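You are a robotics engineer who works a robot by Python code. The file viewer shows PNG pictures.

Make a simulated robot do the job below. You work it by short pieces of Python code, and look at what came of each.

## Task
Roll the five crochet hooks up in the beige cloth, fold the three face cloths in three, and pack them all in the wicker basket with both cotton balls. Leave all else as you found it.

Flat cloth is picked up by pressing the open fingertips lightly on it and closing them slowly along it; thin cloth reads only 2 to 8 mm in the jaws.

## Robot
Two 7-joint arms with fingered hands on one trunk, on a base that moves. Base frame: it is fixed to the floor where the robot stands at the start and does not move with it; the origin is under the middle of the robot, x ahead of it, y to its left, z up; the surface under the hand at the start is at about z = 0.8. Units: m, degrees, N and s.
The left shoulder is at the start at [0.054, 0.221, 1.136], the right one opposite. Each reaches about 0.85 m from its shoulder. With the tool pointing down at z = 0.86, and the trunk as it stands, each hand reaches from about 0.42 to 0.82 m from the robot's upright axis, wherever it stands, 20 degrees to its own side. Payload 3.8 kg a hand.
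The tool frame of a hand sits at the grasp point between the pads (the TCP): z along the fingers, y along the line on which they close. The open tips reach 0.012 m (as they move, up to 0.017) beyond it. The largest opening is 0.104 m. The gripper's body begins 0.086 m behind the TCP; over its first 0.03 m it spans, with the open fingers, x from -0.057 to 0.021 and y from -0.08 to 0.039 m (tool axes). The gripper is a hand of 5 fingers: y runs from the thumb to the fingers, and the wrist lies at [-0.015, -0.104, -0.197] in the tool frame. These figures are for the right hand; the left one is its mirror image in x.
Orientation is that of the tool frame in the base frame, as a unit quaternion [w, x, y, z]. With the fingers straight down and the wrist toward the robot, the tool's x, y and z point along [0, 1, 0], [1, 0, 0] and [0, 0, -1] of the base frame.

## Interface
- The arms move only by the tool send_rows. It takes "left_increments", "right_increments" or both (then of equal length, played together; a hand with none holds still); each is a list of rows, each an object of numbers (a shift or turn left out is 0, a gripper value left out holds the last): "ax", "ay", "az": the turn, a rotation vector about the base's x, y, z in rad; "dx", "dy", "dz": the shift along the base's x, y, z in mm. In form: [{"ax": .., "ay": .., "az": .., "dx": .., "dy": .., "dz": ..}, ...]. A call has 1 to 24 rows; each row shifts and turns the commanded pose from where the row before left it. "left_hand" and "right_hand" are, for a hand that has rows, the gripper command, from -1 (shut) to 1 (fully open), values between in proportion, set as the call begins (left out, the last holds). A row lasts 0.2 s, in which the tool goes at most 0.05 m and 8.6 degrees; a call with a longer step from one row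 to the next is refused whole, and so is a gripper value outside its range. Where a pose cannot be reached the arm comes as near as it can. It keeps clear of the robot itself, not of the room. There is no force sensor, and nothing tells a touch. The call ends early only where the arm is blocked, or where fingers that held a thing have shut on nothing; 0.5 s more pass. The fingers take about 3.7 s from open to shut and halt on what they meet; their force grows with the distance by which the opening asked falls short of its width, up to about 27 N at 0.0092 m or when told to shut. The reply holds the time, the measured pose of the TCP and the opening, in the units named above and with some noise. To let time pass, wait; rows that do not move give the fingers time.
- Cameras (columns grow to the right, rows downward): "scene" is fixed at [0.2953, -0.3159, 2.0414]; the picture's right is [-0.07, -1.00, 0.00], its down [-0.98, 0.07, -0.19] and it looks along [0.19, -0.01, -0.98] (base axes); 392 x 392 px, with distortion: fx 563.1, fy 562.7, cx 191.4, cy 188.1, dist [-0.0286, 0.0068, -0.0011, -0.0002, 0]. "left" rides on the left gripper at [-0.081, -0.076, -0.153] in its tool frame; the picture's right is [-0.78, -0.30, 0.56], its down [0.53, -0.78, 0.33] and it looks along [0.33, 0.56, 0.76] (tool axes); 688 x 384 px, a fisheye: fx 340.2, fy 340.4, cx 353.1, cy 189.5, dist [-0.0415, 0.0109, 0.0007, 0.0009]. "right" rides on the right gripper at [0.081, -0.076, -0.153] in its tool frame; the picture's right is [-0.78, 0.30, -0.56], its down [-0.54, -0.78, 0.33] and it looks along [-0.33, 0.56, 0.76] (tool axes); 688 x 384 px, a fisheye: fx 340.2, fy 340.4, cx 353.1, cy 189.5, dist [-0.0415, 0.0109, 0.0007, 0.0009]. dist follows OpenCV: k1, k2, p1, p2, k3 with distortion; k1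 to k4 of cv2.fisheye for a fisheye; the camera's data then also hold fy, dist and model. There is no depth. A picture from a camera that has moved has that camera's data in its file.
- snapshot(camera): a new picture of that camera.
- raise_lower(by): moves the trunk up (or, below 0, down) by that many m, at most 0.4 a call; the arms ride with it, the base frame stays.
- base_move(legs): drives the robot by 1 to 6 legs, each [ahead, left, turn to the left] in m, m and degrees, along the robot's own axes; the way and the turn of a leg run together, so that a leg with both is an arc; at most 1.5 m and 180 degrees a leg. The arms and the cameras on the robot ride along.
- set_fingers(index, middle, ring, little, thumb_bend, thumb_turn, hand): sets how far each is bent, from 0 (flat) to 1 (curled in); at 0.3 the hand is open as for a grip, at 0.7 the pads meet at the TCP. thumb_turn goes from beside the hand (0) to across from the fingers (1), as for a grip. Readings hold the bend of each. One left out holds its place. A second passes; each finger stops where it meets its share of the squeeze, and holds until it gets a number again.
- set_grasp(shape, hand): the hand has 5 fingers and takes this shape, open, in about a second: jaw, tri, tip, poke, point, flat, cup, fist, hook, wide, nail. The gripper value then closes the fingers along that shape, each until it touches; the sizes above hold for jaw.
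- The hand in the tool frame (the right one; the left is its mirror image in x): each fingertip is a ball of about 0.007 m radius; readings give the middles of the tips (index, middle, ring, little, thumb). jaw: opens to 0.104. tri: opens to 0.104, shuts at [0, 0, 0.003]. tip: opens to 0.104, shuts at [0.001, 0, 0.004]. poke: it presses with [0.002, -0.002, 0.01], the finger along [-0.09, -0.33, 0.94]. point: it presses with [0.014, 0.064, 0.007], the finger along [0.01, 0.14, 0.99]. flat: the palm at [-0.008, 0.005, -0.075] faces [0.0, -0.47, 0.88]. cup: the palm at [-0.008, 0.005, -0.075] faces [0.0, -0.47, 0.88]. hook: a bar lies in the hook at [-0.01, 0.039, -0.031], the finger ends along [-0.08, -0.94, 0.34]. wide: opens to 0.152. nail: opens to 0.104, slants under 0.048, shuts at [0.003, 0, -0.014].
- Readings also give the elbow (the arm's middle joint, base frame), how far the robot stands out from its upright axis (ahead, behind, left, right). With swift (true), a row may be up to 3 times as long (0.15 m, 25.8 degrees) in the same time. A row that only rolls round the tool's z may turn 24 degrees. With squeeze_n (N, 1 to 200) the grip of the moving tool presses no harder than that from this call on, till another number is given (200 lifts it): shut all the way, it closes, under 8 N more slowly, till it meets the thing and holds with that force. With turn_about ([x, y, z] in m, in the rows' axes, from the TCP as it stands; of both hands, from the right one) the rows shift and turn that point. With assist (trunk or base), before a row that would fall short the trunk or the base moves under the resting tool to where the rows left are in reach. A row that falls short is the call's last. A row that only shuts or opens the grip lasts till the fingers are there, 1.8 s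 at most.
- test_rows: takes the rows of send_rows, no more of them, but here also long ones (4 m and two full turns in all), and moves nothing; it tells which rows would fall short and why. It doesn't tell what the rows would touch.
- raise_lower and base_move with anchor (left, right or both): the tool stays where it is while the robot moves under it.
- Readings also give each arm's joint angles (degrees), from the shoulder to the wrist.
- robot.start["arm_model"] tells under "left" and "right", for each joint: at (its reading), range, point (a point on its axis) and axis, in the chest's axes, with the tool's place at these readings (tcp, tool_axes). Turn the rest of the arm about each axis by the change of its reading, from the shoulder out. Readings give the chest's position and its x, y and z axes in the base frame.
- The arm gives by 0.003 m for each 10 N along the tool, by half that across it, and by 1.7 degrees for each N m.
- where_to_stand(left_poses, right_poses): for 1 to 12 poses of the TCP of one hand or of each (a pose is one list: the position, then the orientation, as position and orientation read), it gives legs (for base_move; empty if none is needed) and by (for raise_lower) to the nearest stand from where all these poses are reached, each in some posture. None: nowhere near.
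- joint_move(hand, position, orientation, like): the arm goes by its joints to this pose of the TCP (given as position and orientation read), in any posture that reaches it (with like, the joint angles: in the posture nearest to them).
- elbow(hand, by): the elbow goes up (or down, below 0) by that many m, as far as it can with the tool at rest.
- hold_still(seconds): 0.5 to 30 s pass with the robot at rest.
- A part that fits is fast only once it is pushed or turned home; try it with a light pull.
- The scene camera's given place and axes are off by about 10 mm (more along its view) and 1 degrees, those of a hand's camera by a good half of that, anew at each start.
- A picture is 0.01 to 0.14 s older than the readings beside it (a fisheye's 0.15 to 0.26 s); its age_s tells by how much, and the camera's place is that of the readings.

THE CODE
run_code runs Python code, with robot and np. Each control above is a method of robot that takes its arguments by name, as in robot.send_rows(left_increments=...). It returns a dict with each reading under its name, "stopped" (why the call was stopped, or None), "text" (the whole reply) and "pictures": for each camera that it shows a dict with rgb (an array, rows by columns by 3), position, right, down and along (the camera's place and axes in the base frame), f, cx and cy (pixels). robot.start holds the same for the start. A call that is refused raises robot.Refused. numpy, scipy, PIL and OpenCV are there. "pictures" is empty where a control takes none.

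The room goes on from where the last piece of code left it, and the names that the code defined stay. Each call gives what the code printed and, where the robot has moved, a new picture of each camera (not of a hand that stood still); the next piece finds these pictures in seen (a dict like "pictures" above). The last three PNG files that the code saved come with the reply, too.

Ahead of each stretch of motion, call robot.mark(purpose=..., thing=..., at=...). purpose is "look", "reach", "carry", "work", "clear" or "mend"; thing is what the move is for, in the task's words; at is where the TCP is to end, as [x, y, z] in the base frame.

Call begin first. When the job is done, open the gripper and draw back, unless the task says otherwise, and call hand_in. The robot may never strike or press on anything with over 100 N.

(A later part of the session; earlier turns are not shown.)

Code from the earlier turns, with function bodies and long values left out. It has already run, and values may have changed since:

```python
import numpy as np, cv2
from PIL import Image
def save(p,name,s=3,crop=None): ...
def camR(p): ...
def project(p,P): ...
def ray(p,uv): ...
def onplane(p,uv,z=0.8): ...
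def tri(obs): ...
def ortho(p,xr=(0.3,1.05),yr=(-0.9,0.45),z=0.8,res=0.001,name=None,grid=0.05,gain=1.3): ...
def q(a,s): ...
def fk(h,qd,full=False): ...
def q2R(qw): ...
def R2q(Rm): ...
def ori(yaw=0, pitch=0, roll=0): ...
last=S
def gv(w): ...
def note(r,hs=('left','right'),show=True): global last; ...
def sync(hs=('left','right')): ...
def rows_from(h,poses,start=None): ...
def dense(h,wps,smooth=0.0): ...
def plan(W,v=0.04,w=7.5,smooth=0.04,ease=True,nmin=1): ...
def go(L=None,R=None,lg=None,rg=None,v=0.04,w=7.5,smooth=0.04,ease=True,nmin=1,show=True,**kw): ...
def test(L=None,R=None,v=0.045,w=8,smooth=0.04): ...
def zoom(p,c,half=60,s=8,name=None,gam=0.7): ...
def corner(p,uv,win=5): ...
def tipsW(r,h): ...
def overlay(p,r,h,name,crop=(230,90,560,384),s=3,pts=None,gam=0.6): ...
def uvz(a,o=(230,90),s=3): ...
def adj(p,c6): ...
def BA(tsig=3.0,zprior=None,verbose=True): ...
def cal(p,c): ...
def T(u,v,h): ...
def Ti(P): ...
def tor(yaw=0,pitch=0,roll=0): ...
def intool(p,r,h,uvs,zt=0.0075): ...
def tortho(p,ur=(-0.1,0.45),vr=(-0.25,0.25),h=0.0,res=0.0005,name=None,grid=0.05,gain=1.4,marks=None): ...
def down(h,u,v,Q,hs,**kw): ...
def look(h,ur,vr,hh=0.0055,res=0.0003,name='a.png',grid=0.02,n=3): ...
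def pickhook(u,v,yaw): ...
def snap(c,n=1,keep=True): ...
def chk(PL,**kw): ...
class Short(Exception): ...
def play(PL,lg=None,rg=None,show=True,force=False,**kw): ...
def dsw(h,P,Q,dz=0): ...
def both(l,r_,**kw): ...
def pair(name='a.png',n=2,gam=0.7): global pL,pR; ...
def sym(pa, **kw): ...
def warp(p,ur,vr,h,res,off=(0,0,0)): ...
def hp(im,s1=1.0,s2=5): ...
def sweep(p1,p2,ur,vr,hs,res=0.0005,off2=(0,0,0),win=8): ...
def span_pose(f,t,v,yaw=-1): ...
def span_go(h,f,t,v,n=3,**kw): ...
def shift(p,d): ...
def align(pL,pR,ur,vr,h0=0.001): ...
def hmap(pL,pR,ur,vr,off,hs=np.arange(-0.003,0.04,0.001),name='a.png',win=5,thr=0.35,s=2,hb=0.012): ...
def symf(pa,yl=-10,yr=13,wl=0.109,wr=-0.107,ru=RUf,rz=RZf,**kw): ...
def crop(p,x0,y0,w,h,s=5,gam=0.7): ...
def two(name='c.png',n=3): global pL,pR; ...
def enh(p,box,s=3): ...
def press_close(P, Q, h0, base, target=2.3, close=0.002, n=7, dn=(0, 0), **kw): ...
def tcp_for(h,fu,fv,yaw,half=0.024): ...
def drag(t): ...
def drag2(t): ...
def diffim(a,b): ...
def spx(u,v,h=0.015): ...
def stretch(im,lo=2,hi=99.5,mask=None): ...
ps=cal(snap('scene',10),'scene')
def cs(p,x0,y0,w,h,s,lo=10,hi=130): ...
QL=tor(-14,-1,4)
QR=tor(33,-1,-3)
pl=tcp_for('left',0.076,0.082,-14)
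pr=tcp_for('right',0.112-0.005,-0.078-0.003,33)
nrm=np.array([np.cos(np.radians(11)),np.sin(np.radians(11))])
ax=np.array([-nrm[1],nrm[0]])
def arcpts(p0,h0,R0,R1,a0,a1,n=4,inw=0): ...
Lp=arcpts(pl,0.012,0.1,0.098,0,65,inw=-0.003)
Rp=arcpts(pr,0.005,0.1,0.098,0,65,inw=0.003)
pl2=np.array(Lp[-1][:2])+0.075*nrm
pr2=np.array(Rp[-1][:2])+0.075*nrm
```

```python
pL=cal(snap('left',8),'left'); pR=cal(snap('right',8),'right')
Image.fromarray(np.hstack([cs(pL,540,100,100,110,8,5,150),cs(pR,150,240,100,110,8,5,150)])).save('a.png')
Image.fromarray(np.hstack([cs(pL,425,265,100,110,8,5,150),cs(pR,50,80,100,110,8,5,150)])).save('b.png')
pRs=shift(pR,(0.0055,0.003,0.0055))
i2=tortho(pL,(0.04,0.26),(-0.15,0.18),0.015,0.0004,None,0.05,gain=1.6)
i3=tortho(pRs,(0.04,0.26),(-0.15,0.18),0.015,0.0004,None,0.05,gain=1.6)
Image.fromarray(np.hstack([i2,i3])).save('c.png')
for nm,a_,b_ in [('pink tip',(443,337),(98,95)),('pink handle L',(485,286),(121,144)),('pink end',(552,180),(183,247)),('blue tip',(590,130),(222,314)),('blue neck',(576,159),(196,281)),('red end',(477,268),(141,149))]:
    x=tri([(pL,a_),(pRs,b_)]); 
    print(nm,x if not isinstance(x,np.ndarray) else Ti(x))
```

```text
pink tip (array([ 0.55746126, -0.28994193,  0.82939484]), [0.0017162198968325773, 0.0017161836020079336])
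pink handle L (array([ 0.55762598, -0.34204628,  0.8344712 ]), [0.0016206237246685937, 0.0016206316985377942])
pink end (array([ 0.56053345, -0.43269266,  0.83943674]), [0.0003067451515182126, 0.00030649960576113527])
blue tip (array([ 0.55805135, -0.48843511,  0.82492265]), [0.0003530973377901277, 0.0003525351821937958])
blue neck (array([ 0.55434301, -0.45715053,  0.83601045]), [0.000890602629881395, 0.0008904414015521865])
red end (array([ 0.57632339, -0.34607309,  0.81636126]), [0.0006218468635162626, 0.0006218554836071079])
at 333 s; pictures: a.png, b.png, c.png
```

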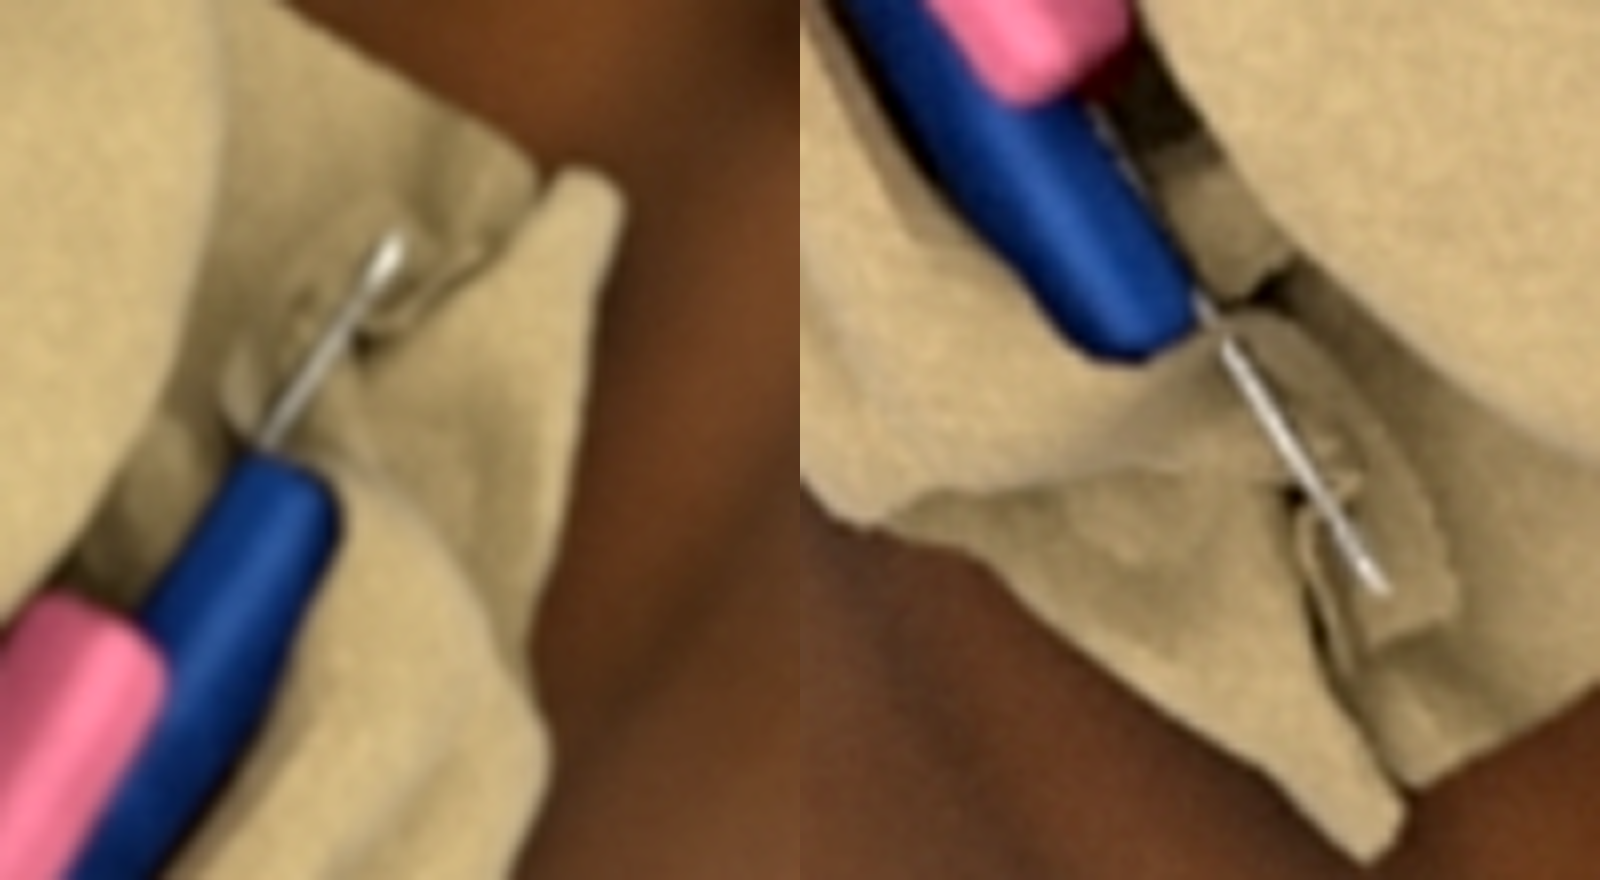

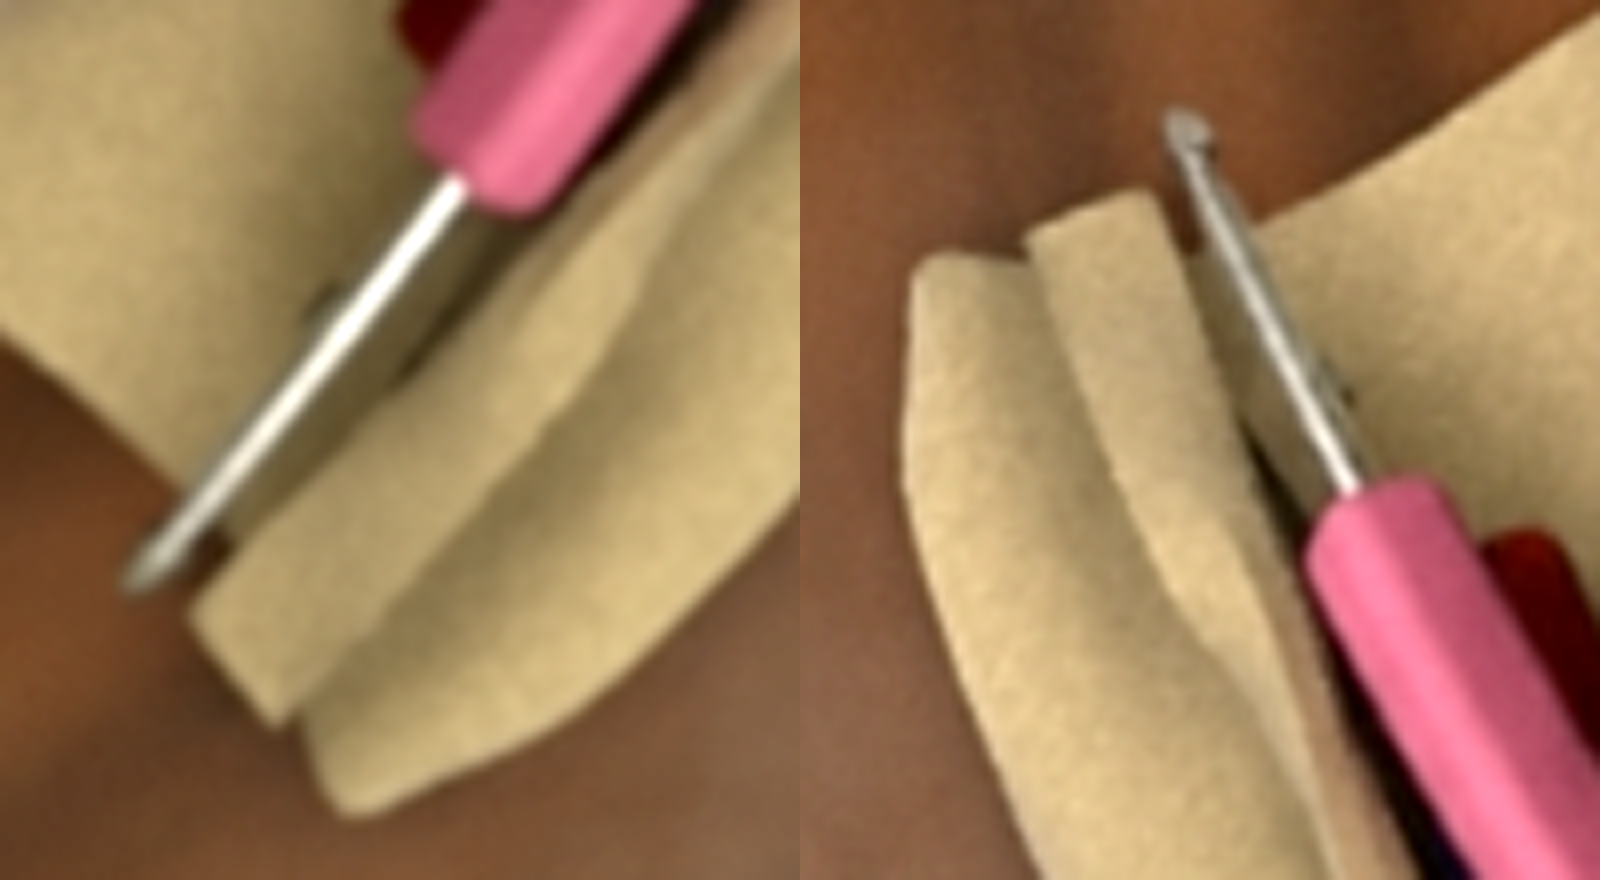

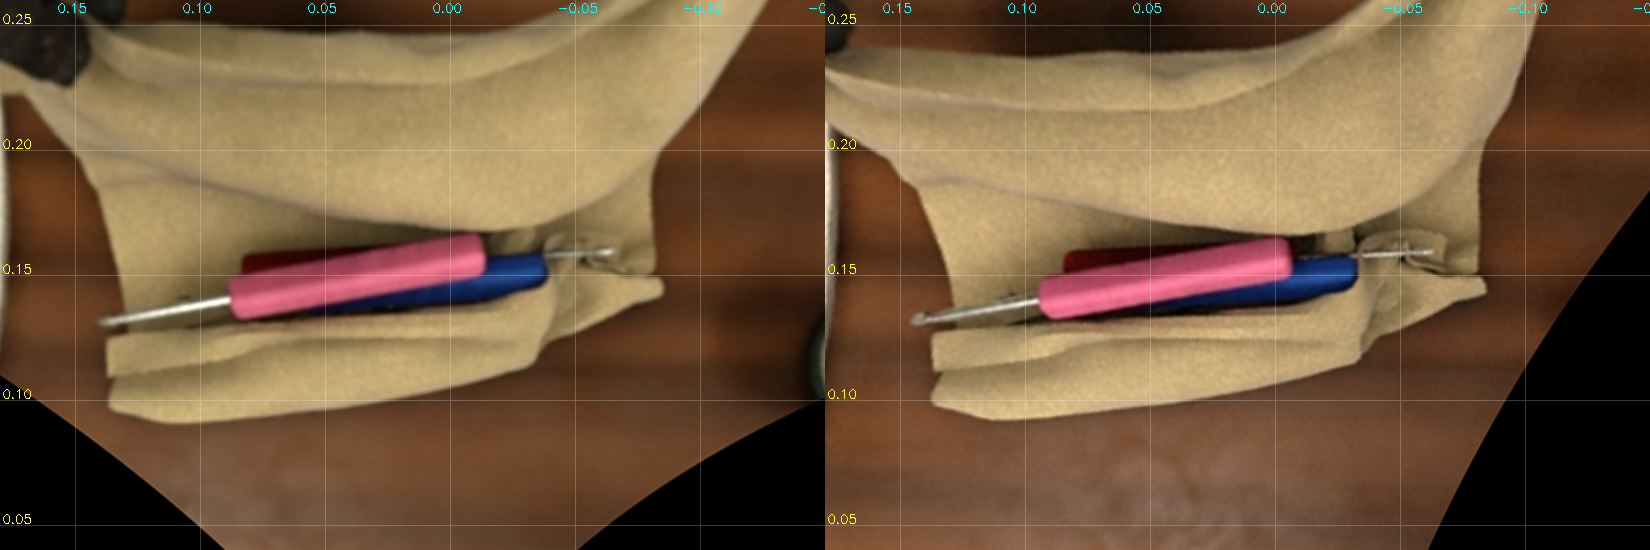

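```python
pl3=pl2+0.088*nrm; pr3=pr2+0.088*nrm
print(pl3,pr3)
QL3=tor(-14,-6,4); QR3=tor(33,-6,-3)
robot.mark(purpose='mend',thing='beige cloth',at=list(T(*pl3,0.02)))
go(L=[(T(*(pl2+0.045*nrm),0.10),QL),(T(*(pl2+0.078*nrm),0.06),QL),(T(*pl3,0.03),QL)],R=[(T(*(pr2+0.045*nrm),0.093),QR),(T(*(pr2+0.078*nrm),0.053),QR),(T(*pr3,0.022),QR)],v=0.02,smooth=0.03)
pair('a.png')
pRs=shift(pR,(0.0055,0.003,0.0055))
i2=tortho(pL,(0.04,0.36),(-0.15,0.18),0.008,0.0004,None,0.05,gain=1.6)
i3=tortho(pRs,(0.04,0.36),(-0.15,0.18),0.008,0.0004,None,0.05,gain=1.6)
Image.fromarray(np.hstack([i2,i3])).save('c.png')
```

```text
[0.27019282 0.12471561] [ 0.30245018 -0.04674967]
left t 335.1 p [ 0.6964 -0.319   0.8322] err mm [ 0.9 -0.4  0.2] rot [ 0.2  0.2 -0. ] w 0.0 q [81.8, 33.9, -83.7, 81.3, 49.2, -56.7, 41.6]
right t 335.1 p [ 0.7037 -0.4927  0.8239] err mm [-0.8  0.2 -0.1] rot [-0.3  0.3  0.1] w 0.0 q [63.7, 13.8, -45.9, 62.6, 42.5, -61.7, -3.0]
at 335 s; pictures: scene, right, left, a.png, c.png
```

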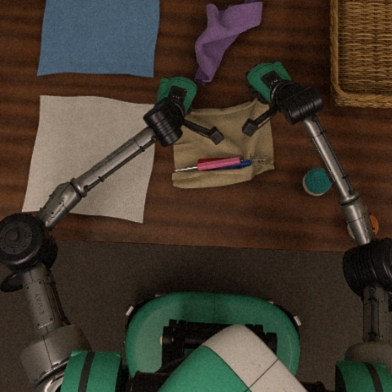

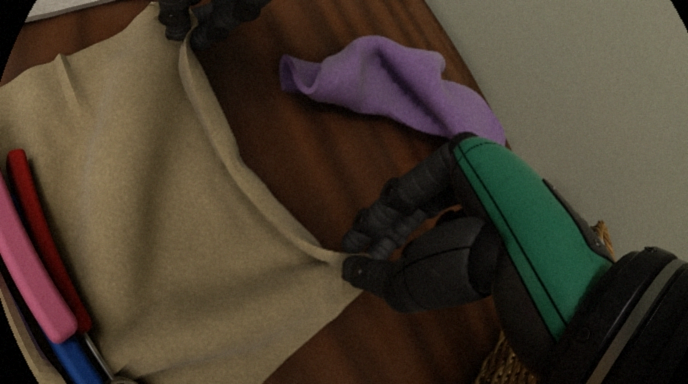

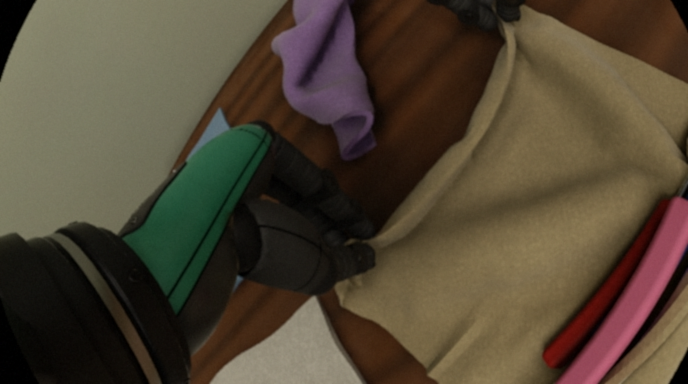

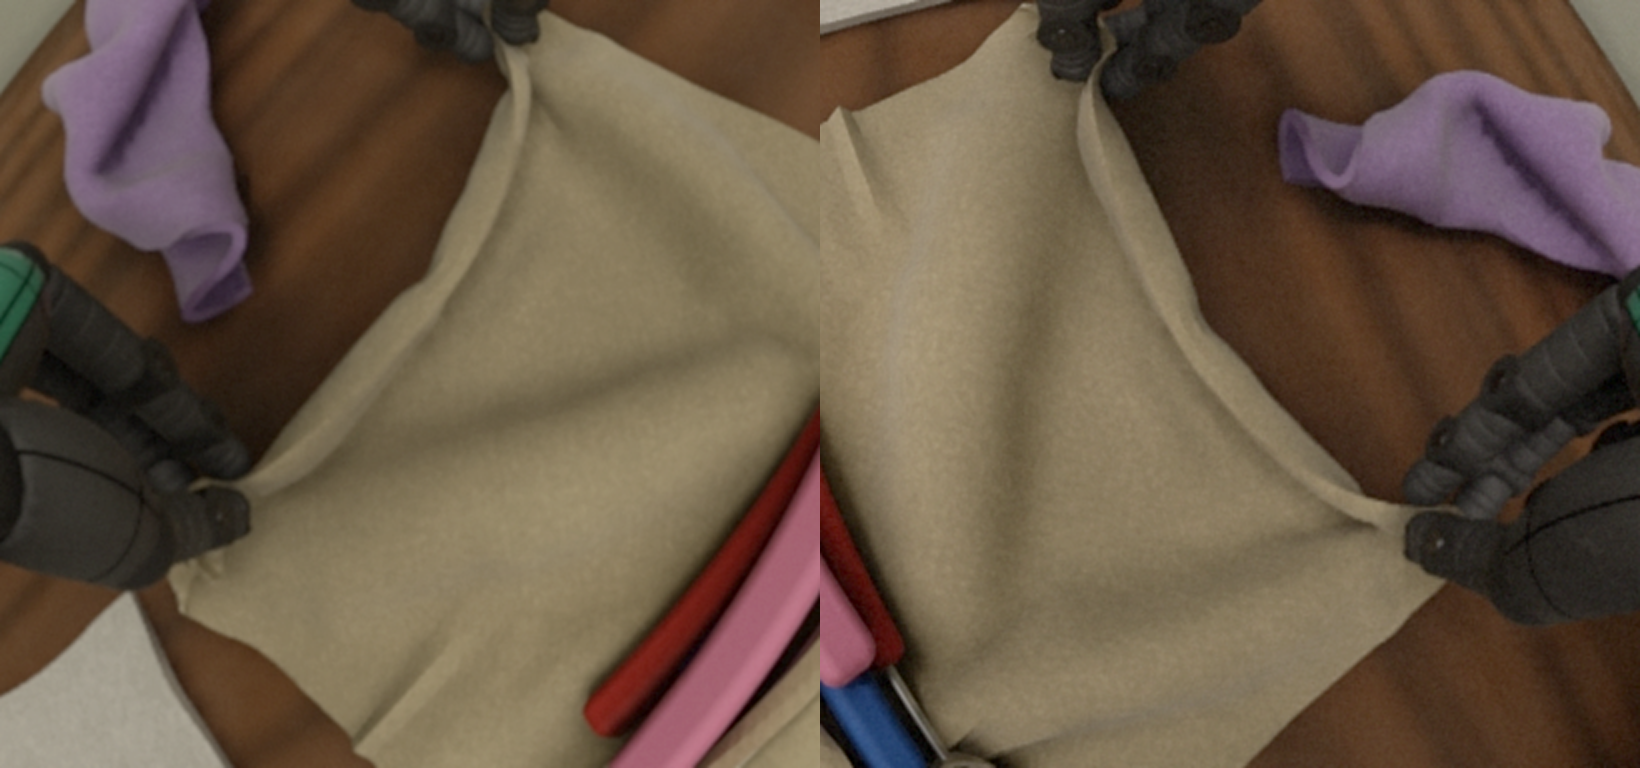

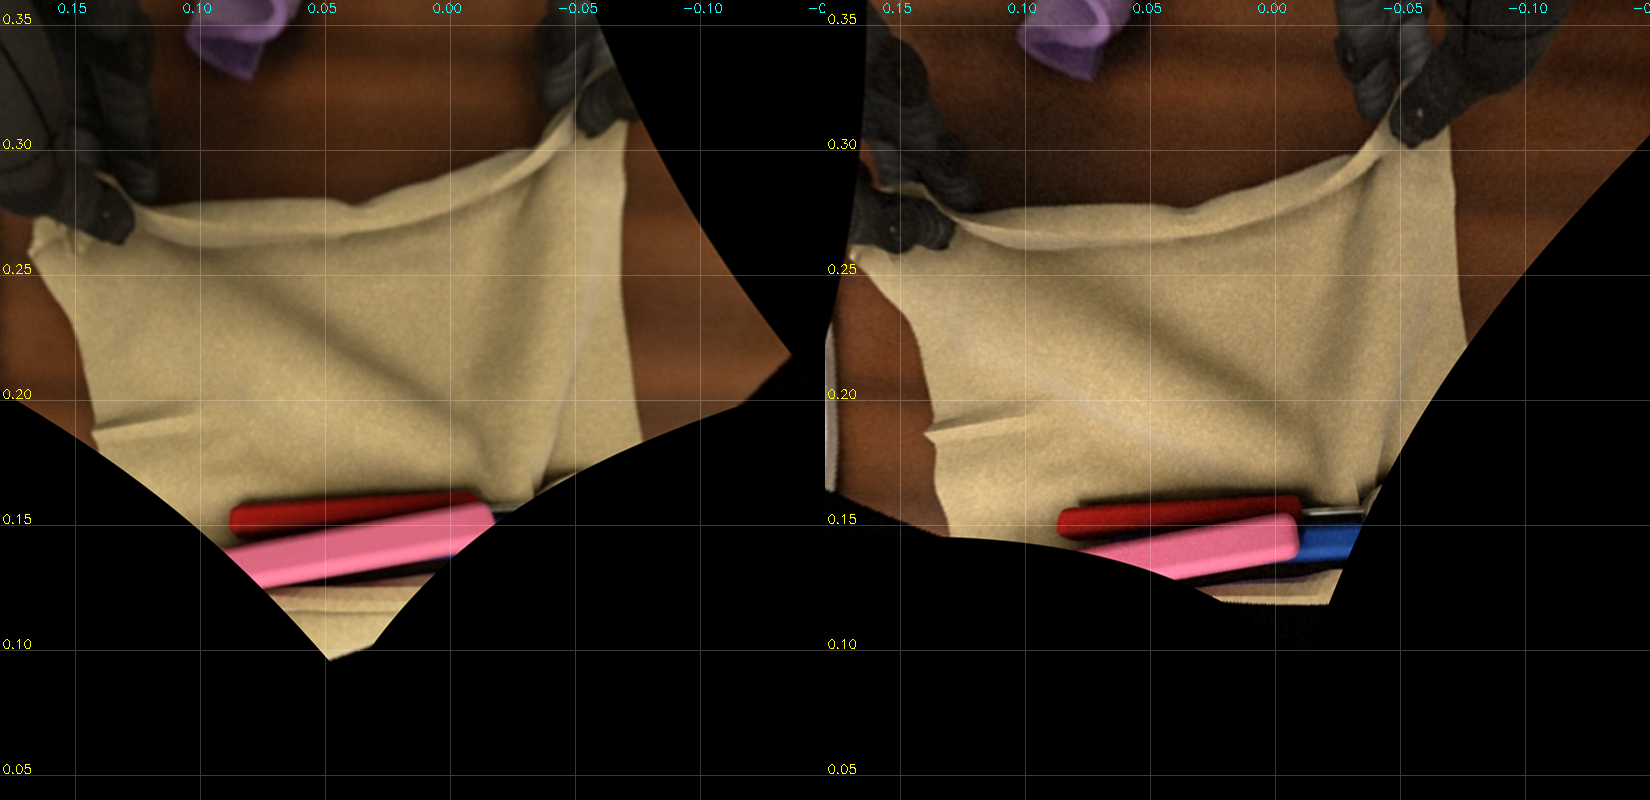

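```python
robot.mark(purpose='clear',thing='beige cloth',at=list(T(0.16,0.10,0.09)))
both([((*(pl3+0.006*nrm),0.022),QL),((*(pl3+0.008*nrm),0.02),QL),((*(pl3+0.008*nrm),0.02),QL),((*(pl3+0.008*nrm),0.022),QL)],[((*(pr3+0.006*nrm),0.014),QR),((*(pr3+0.008*nrm),0.012),QR),((*(pr3+0.008*nrm),0.012),QR),((*(pr3+0.008*nrm),0.014),QR)],lg=gv(0.024),rg=gv(0.024),show=False)
go(L=[(T(pl3[0]+0.004,pl3[1],0.06),QL),(T(0.17,0.115,0.085),tor(-14,-1,0))],R=[(T(pr3[0]+0.004,pr3[1],0.052),QR),(T(0.19,-0.10,0.075),tor(33,-1,0))],v=0.03,smooth=0.025)
def views(ur=(0.04,0.36),vr=(-0.15,0.18),h=0.008,res=0.0004,n=4):
    global pL,pR,pRs,ps
    pair('a.png',n)
    pRs=shift(pR,(0.0055,0.003,0.0055))
    i2=tortho(pL,ur,vr,h,res,None,0.05,gain=1.6,marks=[Ti(x)[:2] for x in tipsW(last,'left')])
    i3=tortho(pRs,ur,vr,h,res,None,0.05,gain=1.6,marks=[Ti(x+np.array([0.0055,0.003,0]))[:2] for x in tipsW(last,'right')])
    Image.fromarray(np.hstack([i2,i3])).save('b.png')
    ps=cal(snap('scene',4),'scene'); tortho(ps,ur,vr,h,res*1.25,'c.png',0.05,gain=1.6)
views()
```

```text
left t 338.3 p [ 0.5957 -0.3155  0.8864] err mm [ 0.8 -0.7 -0.6] rot [0.1 0.1 0.4] w 0.0251 q [83.9, 47.7, -82.2, 110.1, 49.5, -66.2, 54.5]
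right t 338.3 p [ 0.5849 -0.5296  0.8775] err mm [-1.   1.   0.5] rot [-0.1  0.2 -0.2] w 0.0235 q [50.8, 34.8, -39.1, 101.8, 48.2, -74.5, 8.9]
at 338 s; pictures: scene, right, left, a.png, b.png, c.png
```

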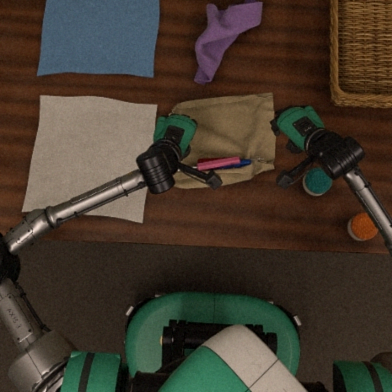

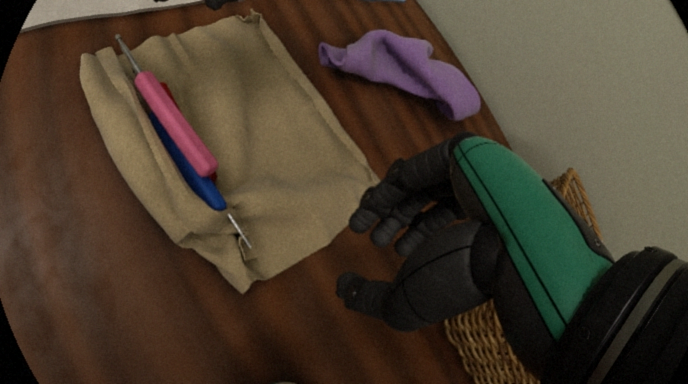

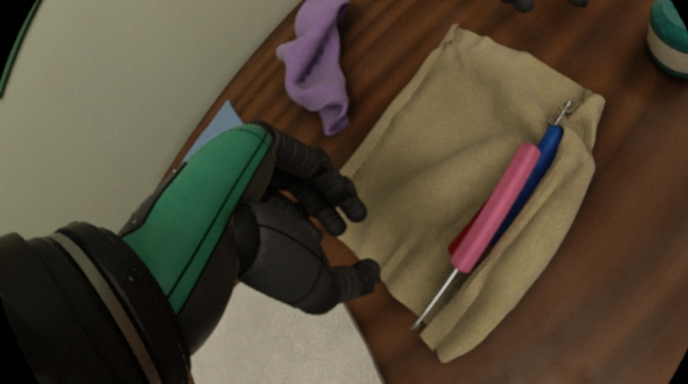

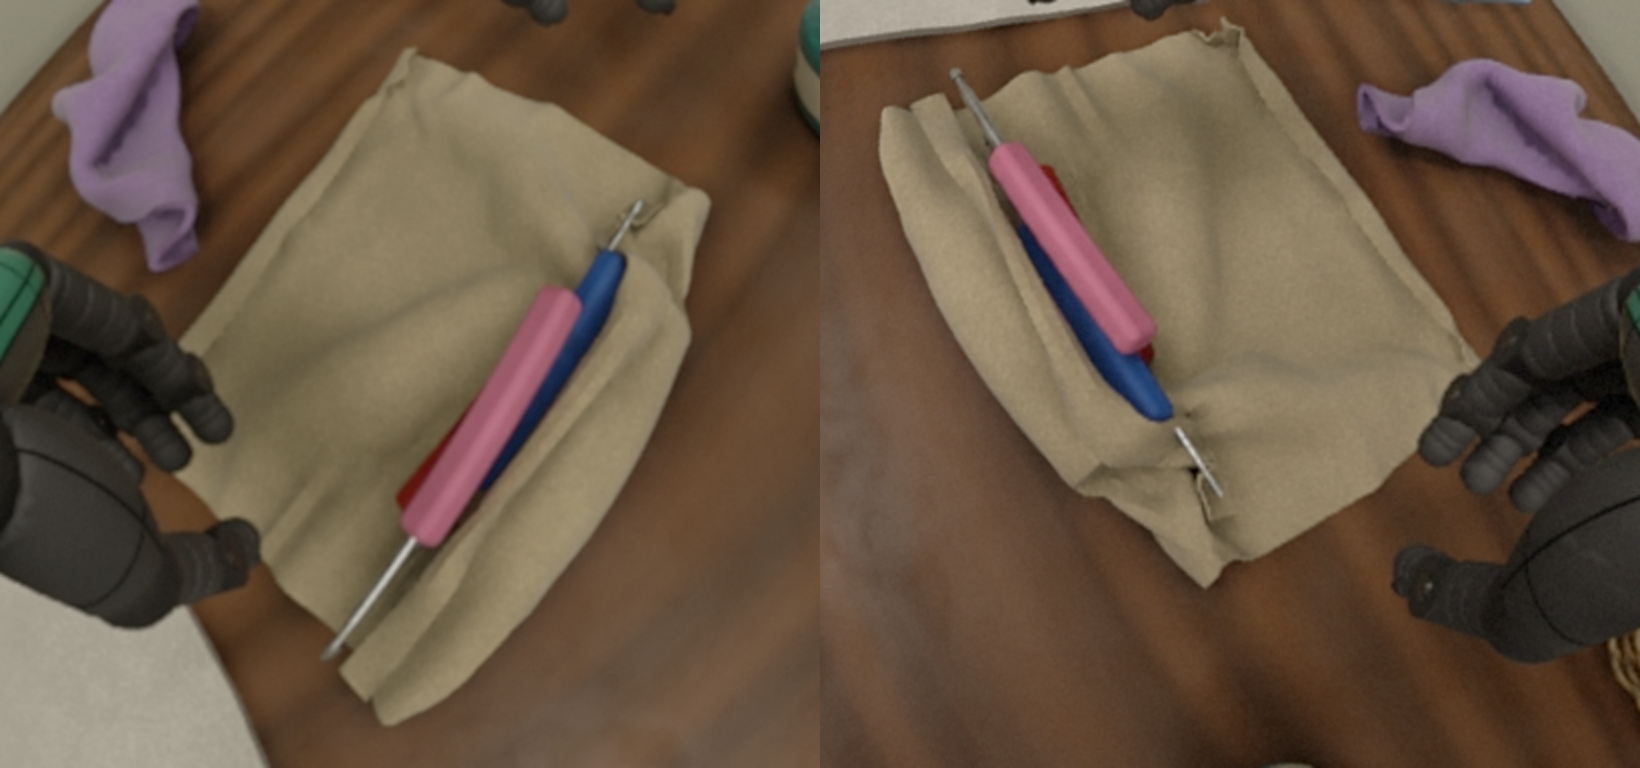

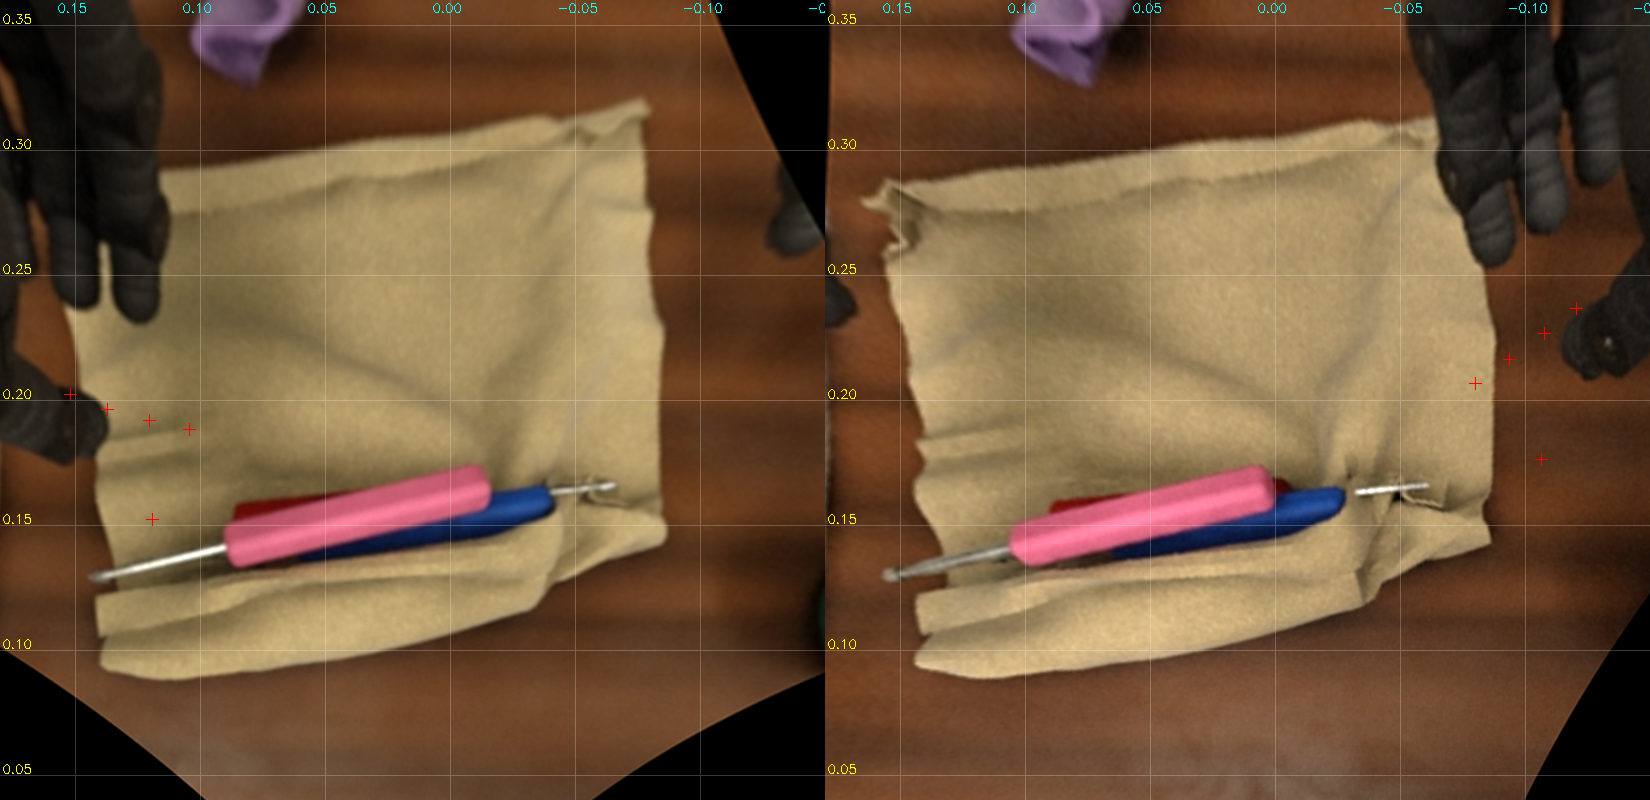

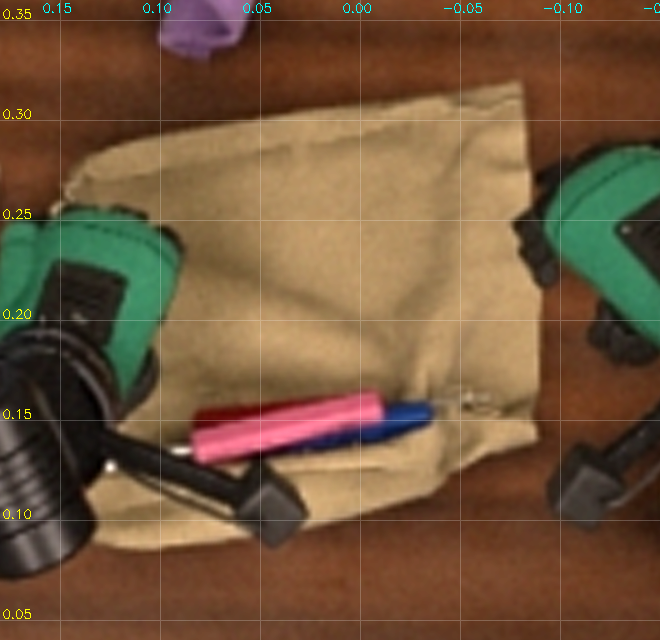

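```python
Image.fromarray(np.hstack([crop(pL,400,90,210,260,s=4),crop(pR,80,20,200,260,s=4)])).save('a.png')
def hsvmask(p,lo,hi):
    hsv=cv2.cvtColor(p['rgb'],cv2.COLOR_RGB2HSV); return cv2.inRange(hsv,np.array(lo),np.array(hi))>0
for nm,(x,y) in {'pinkL':(495,205),'blueL':(545,150),'redL':(456,243)}.items(): print(nm,cv2.cvtColor(pL['rgb'],cv2.COLOR_RGB2HSV)[y,x])
for nm,(x,y) in {'pinkR':(178,122),'blueR':(200,187),'redR':(165,88)}.items(): print(nm,cv2.cvtColor(pR['rgb'],cv2.COLOR_RGB2HSV)[y,x])
```

```text
pinkL [174 135 134]
blueL [110 179  84]
redL [  2 235  64]
pinkR [173 137 145]
blueR [112 208  70]
redR [  0 227  73]
at 338 s; pictures: a.png
```

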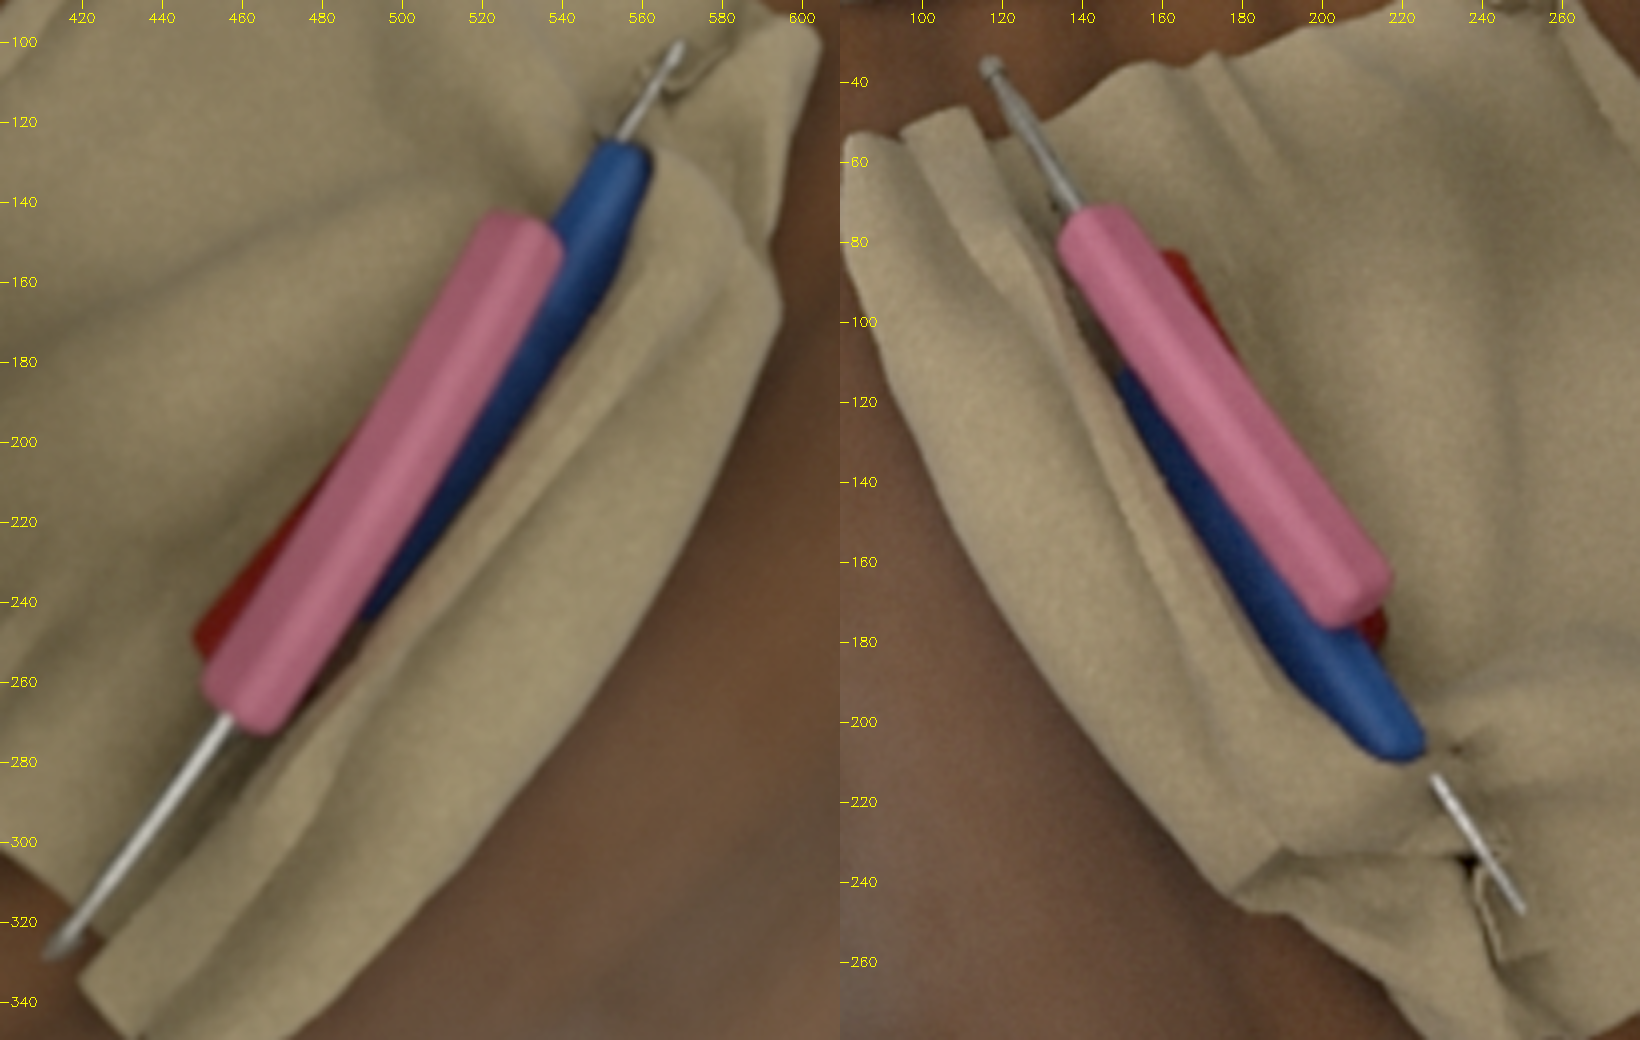

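```python
def tt(a_,b_):
    X,e=tri([(pL,a_),(pRs,b_)]); return np.round(Ti(X),4),np.round(e[0]*1000,1)
for nm,a_,b_ in [('pink tip',(413,328),(117,36)),('pink neck',(461,263),(143,77)),('pink butt',(528,150),(207,166)),('blue butt',(555,131),(218,203)),('blue neck',(488,240),(153,114)),('red tip',(569,101),(250,247)),('red shaft in',(555,123),(228,213)),('red butt',(454,249),(161,87)),('flap corner',(419,334),(95,53)),('flap corner2',(419,334),(111,47))]:
    print(nm,*tt(a_,b_))
```

```text
pink tip [0.1249 0.1364 0.0256] 1.0
pink neck [0.1351 0.082  0.0321] 0.6
pink butt [ 0.1547 -0.0021  0.0348] 0.0
blue butt [ 0.1511 -0.0269  0.0306] 0.6
blue neck [0.1389 0.0596 0.0136] 0.1
red tip [ 0.1632 -0.0609  0.0155] 0.0
red shaft in [ 0.1571 -0.0345  0.0242] 0.1
red butt [0.1526 0.0817 0.0131] 0.4
flap corner [0.1128 0.1368 0.0154] 7.3
flap corner2 [0.1218 0.1413 0.009 ] 0.1
at 338 s; pictures: none, as the robot has not moved
```

```python
Qp=tor(13,-1,0)
robot.mark(purpose='mend',thing='pink crochet hook',at=list(T(0.1437,0.045,0.034)))
go(L=[(T(0.146,0.06,0.07),tor(8,-1,0)),(T(0.1437,0.045,0.05),Qp),(T(0.1437,0.045,0.0345),Qp)],R=[(T(0.185,-0.14,0.11),tor(45,-1,0)),(T(0.175,-0.185,0.125),tor(55,-1,0)),(T(0.175,-0.19,0.125),tor(58,-1,0))],lg=gv(0.028),v=0.025,smooth=0.015)
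pair('a.png')
```

```text
left t 340.2 p [ 0.5602 -0.3814  0.836 ] err mm [ 0.8 -0.7 -0.5] rot [-0.1  0.2 -0. ] w 0.0289 q [79.0, 28.6, -86.5, 105.2, 34.0, -88.6, 90.3]
right t 340.2 p [ 0.5579 -0.6172  0.9279] err mm [-1.1  0.5  0.9] rot [ 0.  -0.1 -0.2] w 0.0235 q [53.1, 44.7, -29.1, 95.7, 77.6, -81.2, -28.2]
at 340 s; pictures: scene, right, left, a.png
```

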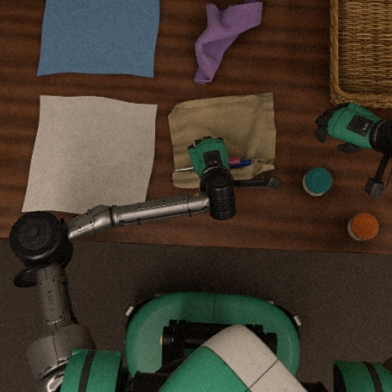

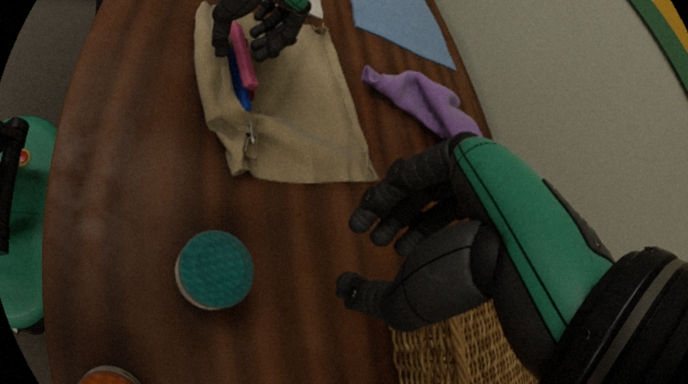

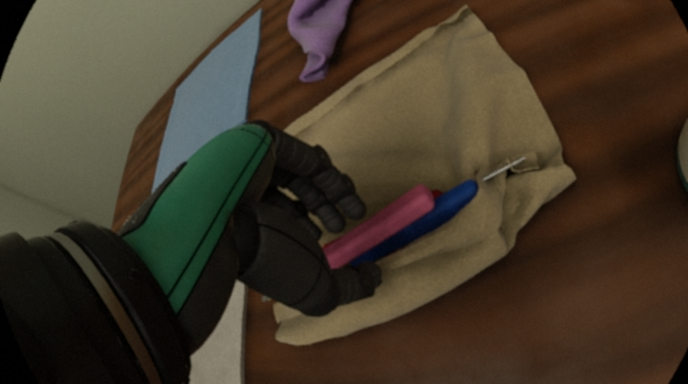

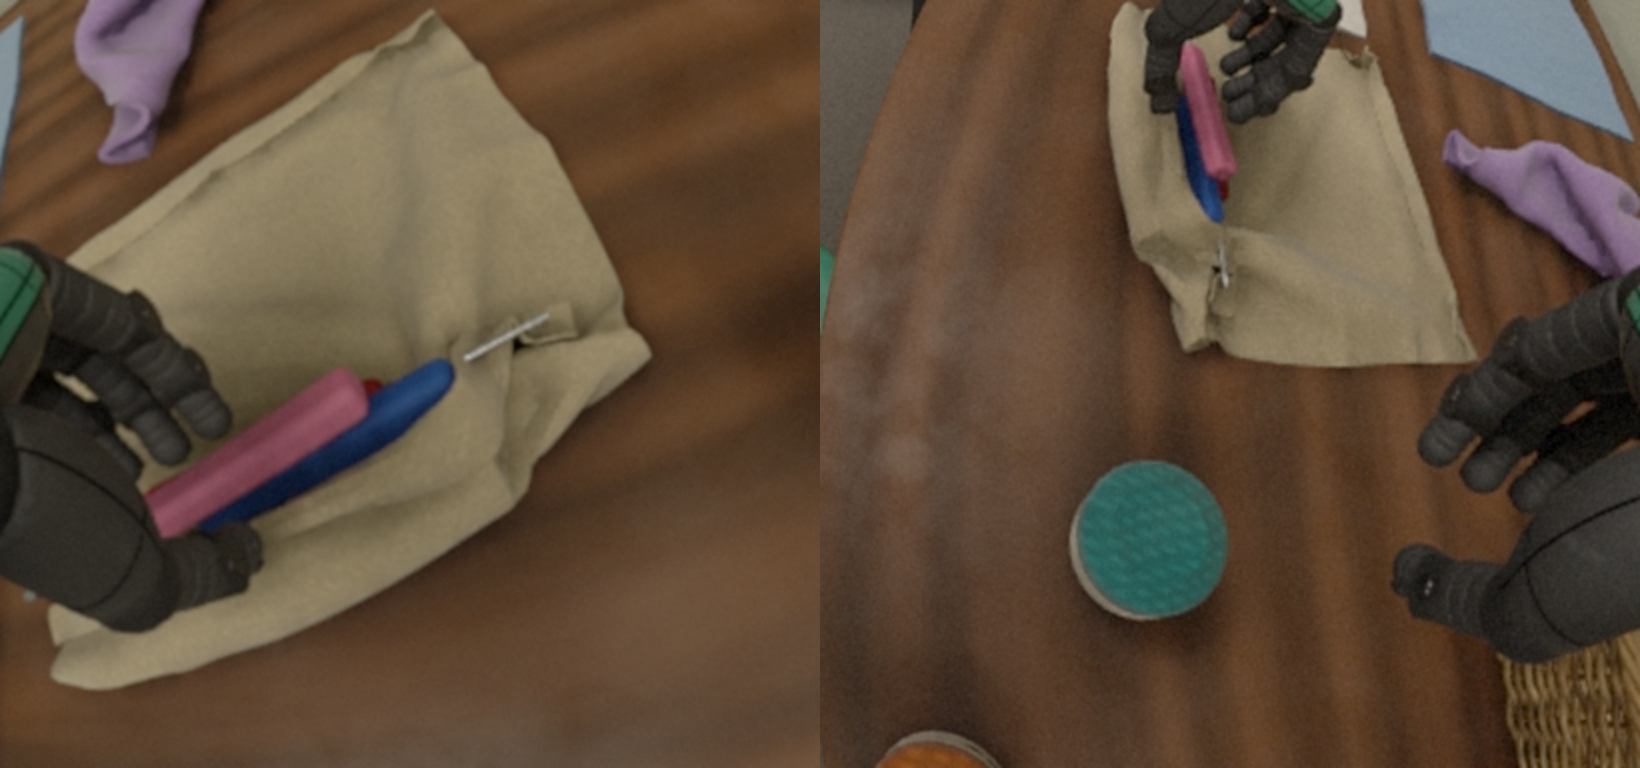

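```python
play({'left':[(T(0.1437,0.045,0.035),Qp)]*5},lg=-1,squeeze_n=6); print(last['left_fingertips'])
if 0.008<last['left_gripper_width']<0.022:
    go(L=[(T(0.147,0.043,0.05),Qp),(T(0.17,0.035,0.056),Qp)],v=0.012,smooth=0.01)
pair('a.png')
```

```text
left t 342.3 p [ 0.5604 -0.3819  0.8367] err mm [ 1.  -1.2 -0.3] rot [-0.1  0.2 -0. ] w 0.0086 q [79.0, 28.5, -86.4, 105.1, 34.0, -88.7, 90.3]
[[-0.0061, 0.0117, 0.004], [0.0112, 0.0108, 0.0046], [0.0279, 0.0105, 0.0001], [0.0432, 0.0082, -0.0112], [0.0002, -0.0149, 0.0044]]
left t 343.8 p [ 0.585  -0.3952  0.8578] err mm [ 0.8 -1.1 -0.2] rot [-0.1  0.2 -0. ] w 0.0086 q [82.1, 25.3, -85.1, 99.3, 37.1, -88.0, 87.2]
at 344 s; pictures: scene, left, a.png
```

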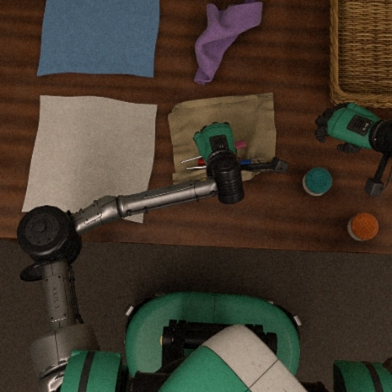

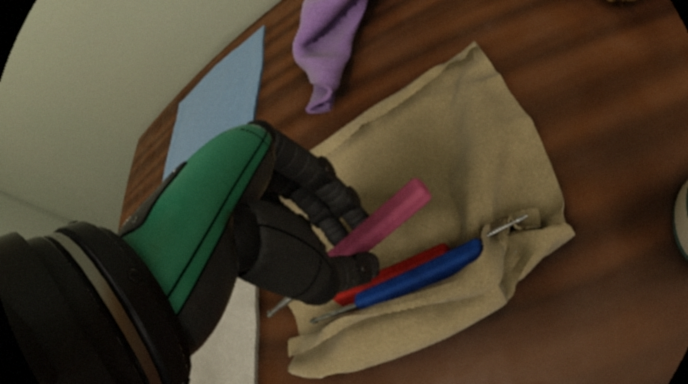

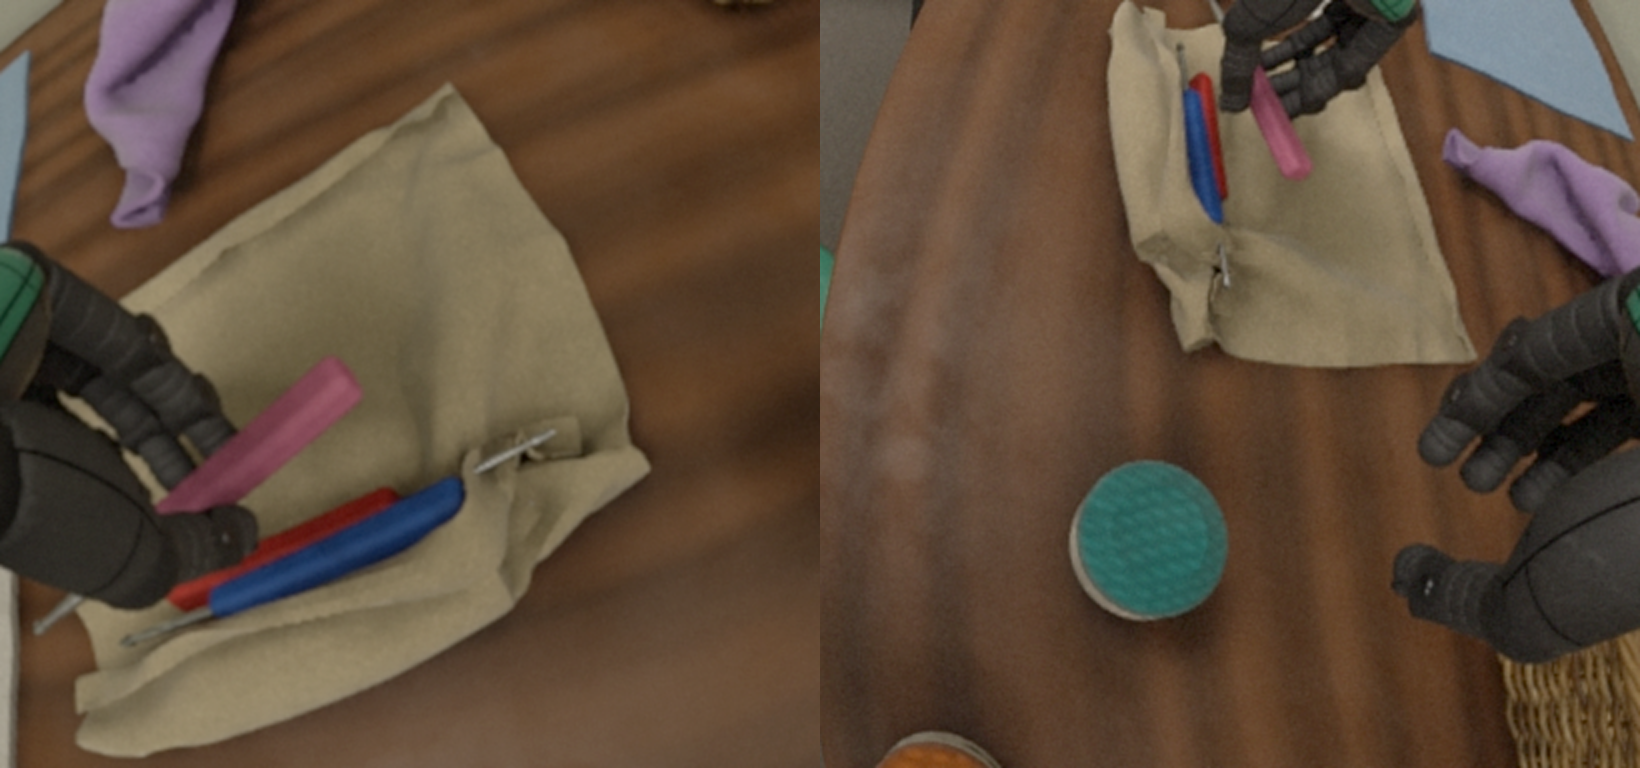

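```python
pRs=shift(pR,(0.0055,0.003,0.0055))
Image.fromarray(np.hstack([crop(pL,255,150,300,200,s=3),crop(pR,110,0,200,200,s=3)])).save('a.png')
for nm,a_,b_ in [('pink butt',(419,190),(287,82)),('blue butt',(476,246),(246,105)),('blue neck',(357,301),(236,47)),('blue tip',(312,321),(230,22)),('red butt',(340,299),(241,40)),('red neck',(445,249),(250,95)),('red tip',(527,215),(254,143))]:
    print(nm,*tt(a_,b_))
print(Ti(np.array(last['left_position'])))
```

```text
pink butt [ 0.1832 -0.014   0.0615] 0.5
blue butt [ 0.1508 -0.031   0.0381] 1.0
blue neck [0.143  0.0573 0.0228] 0.1
blue tip [0.1353 0.1016 0.019 ] 0.5
red butt [0.1481 0.0713 0.0219] 0.9
red neck [ 0.1584 -0.0105  0.0276] 0.5
red tip [ 0.1621 -0.0623  0.0239] 0.5
[0.17098403 0.03401621 0.0558    ]
at 344 s; pictures: a.png
```

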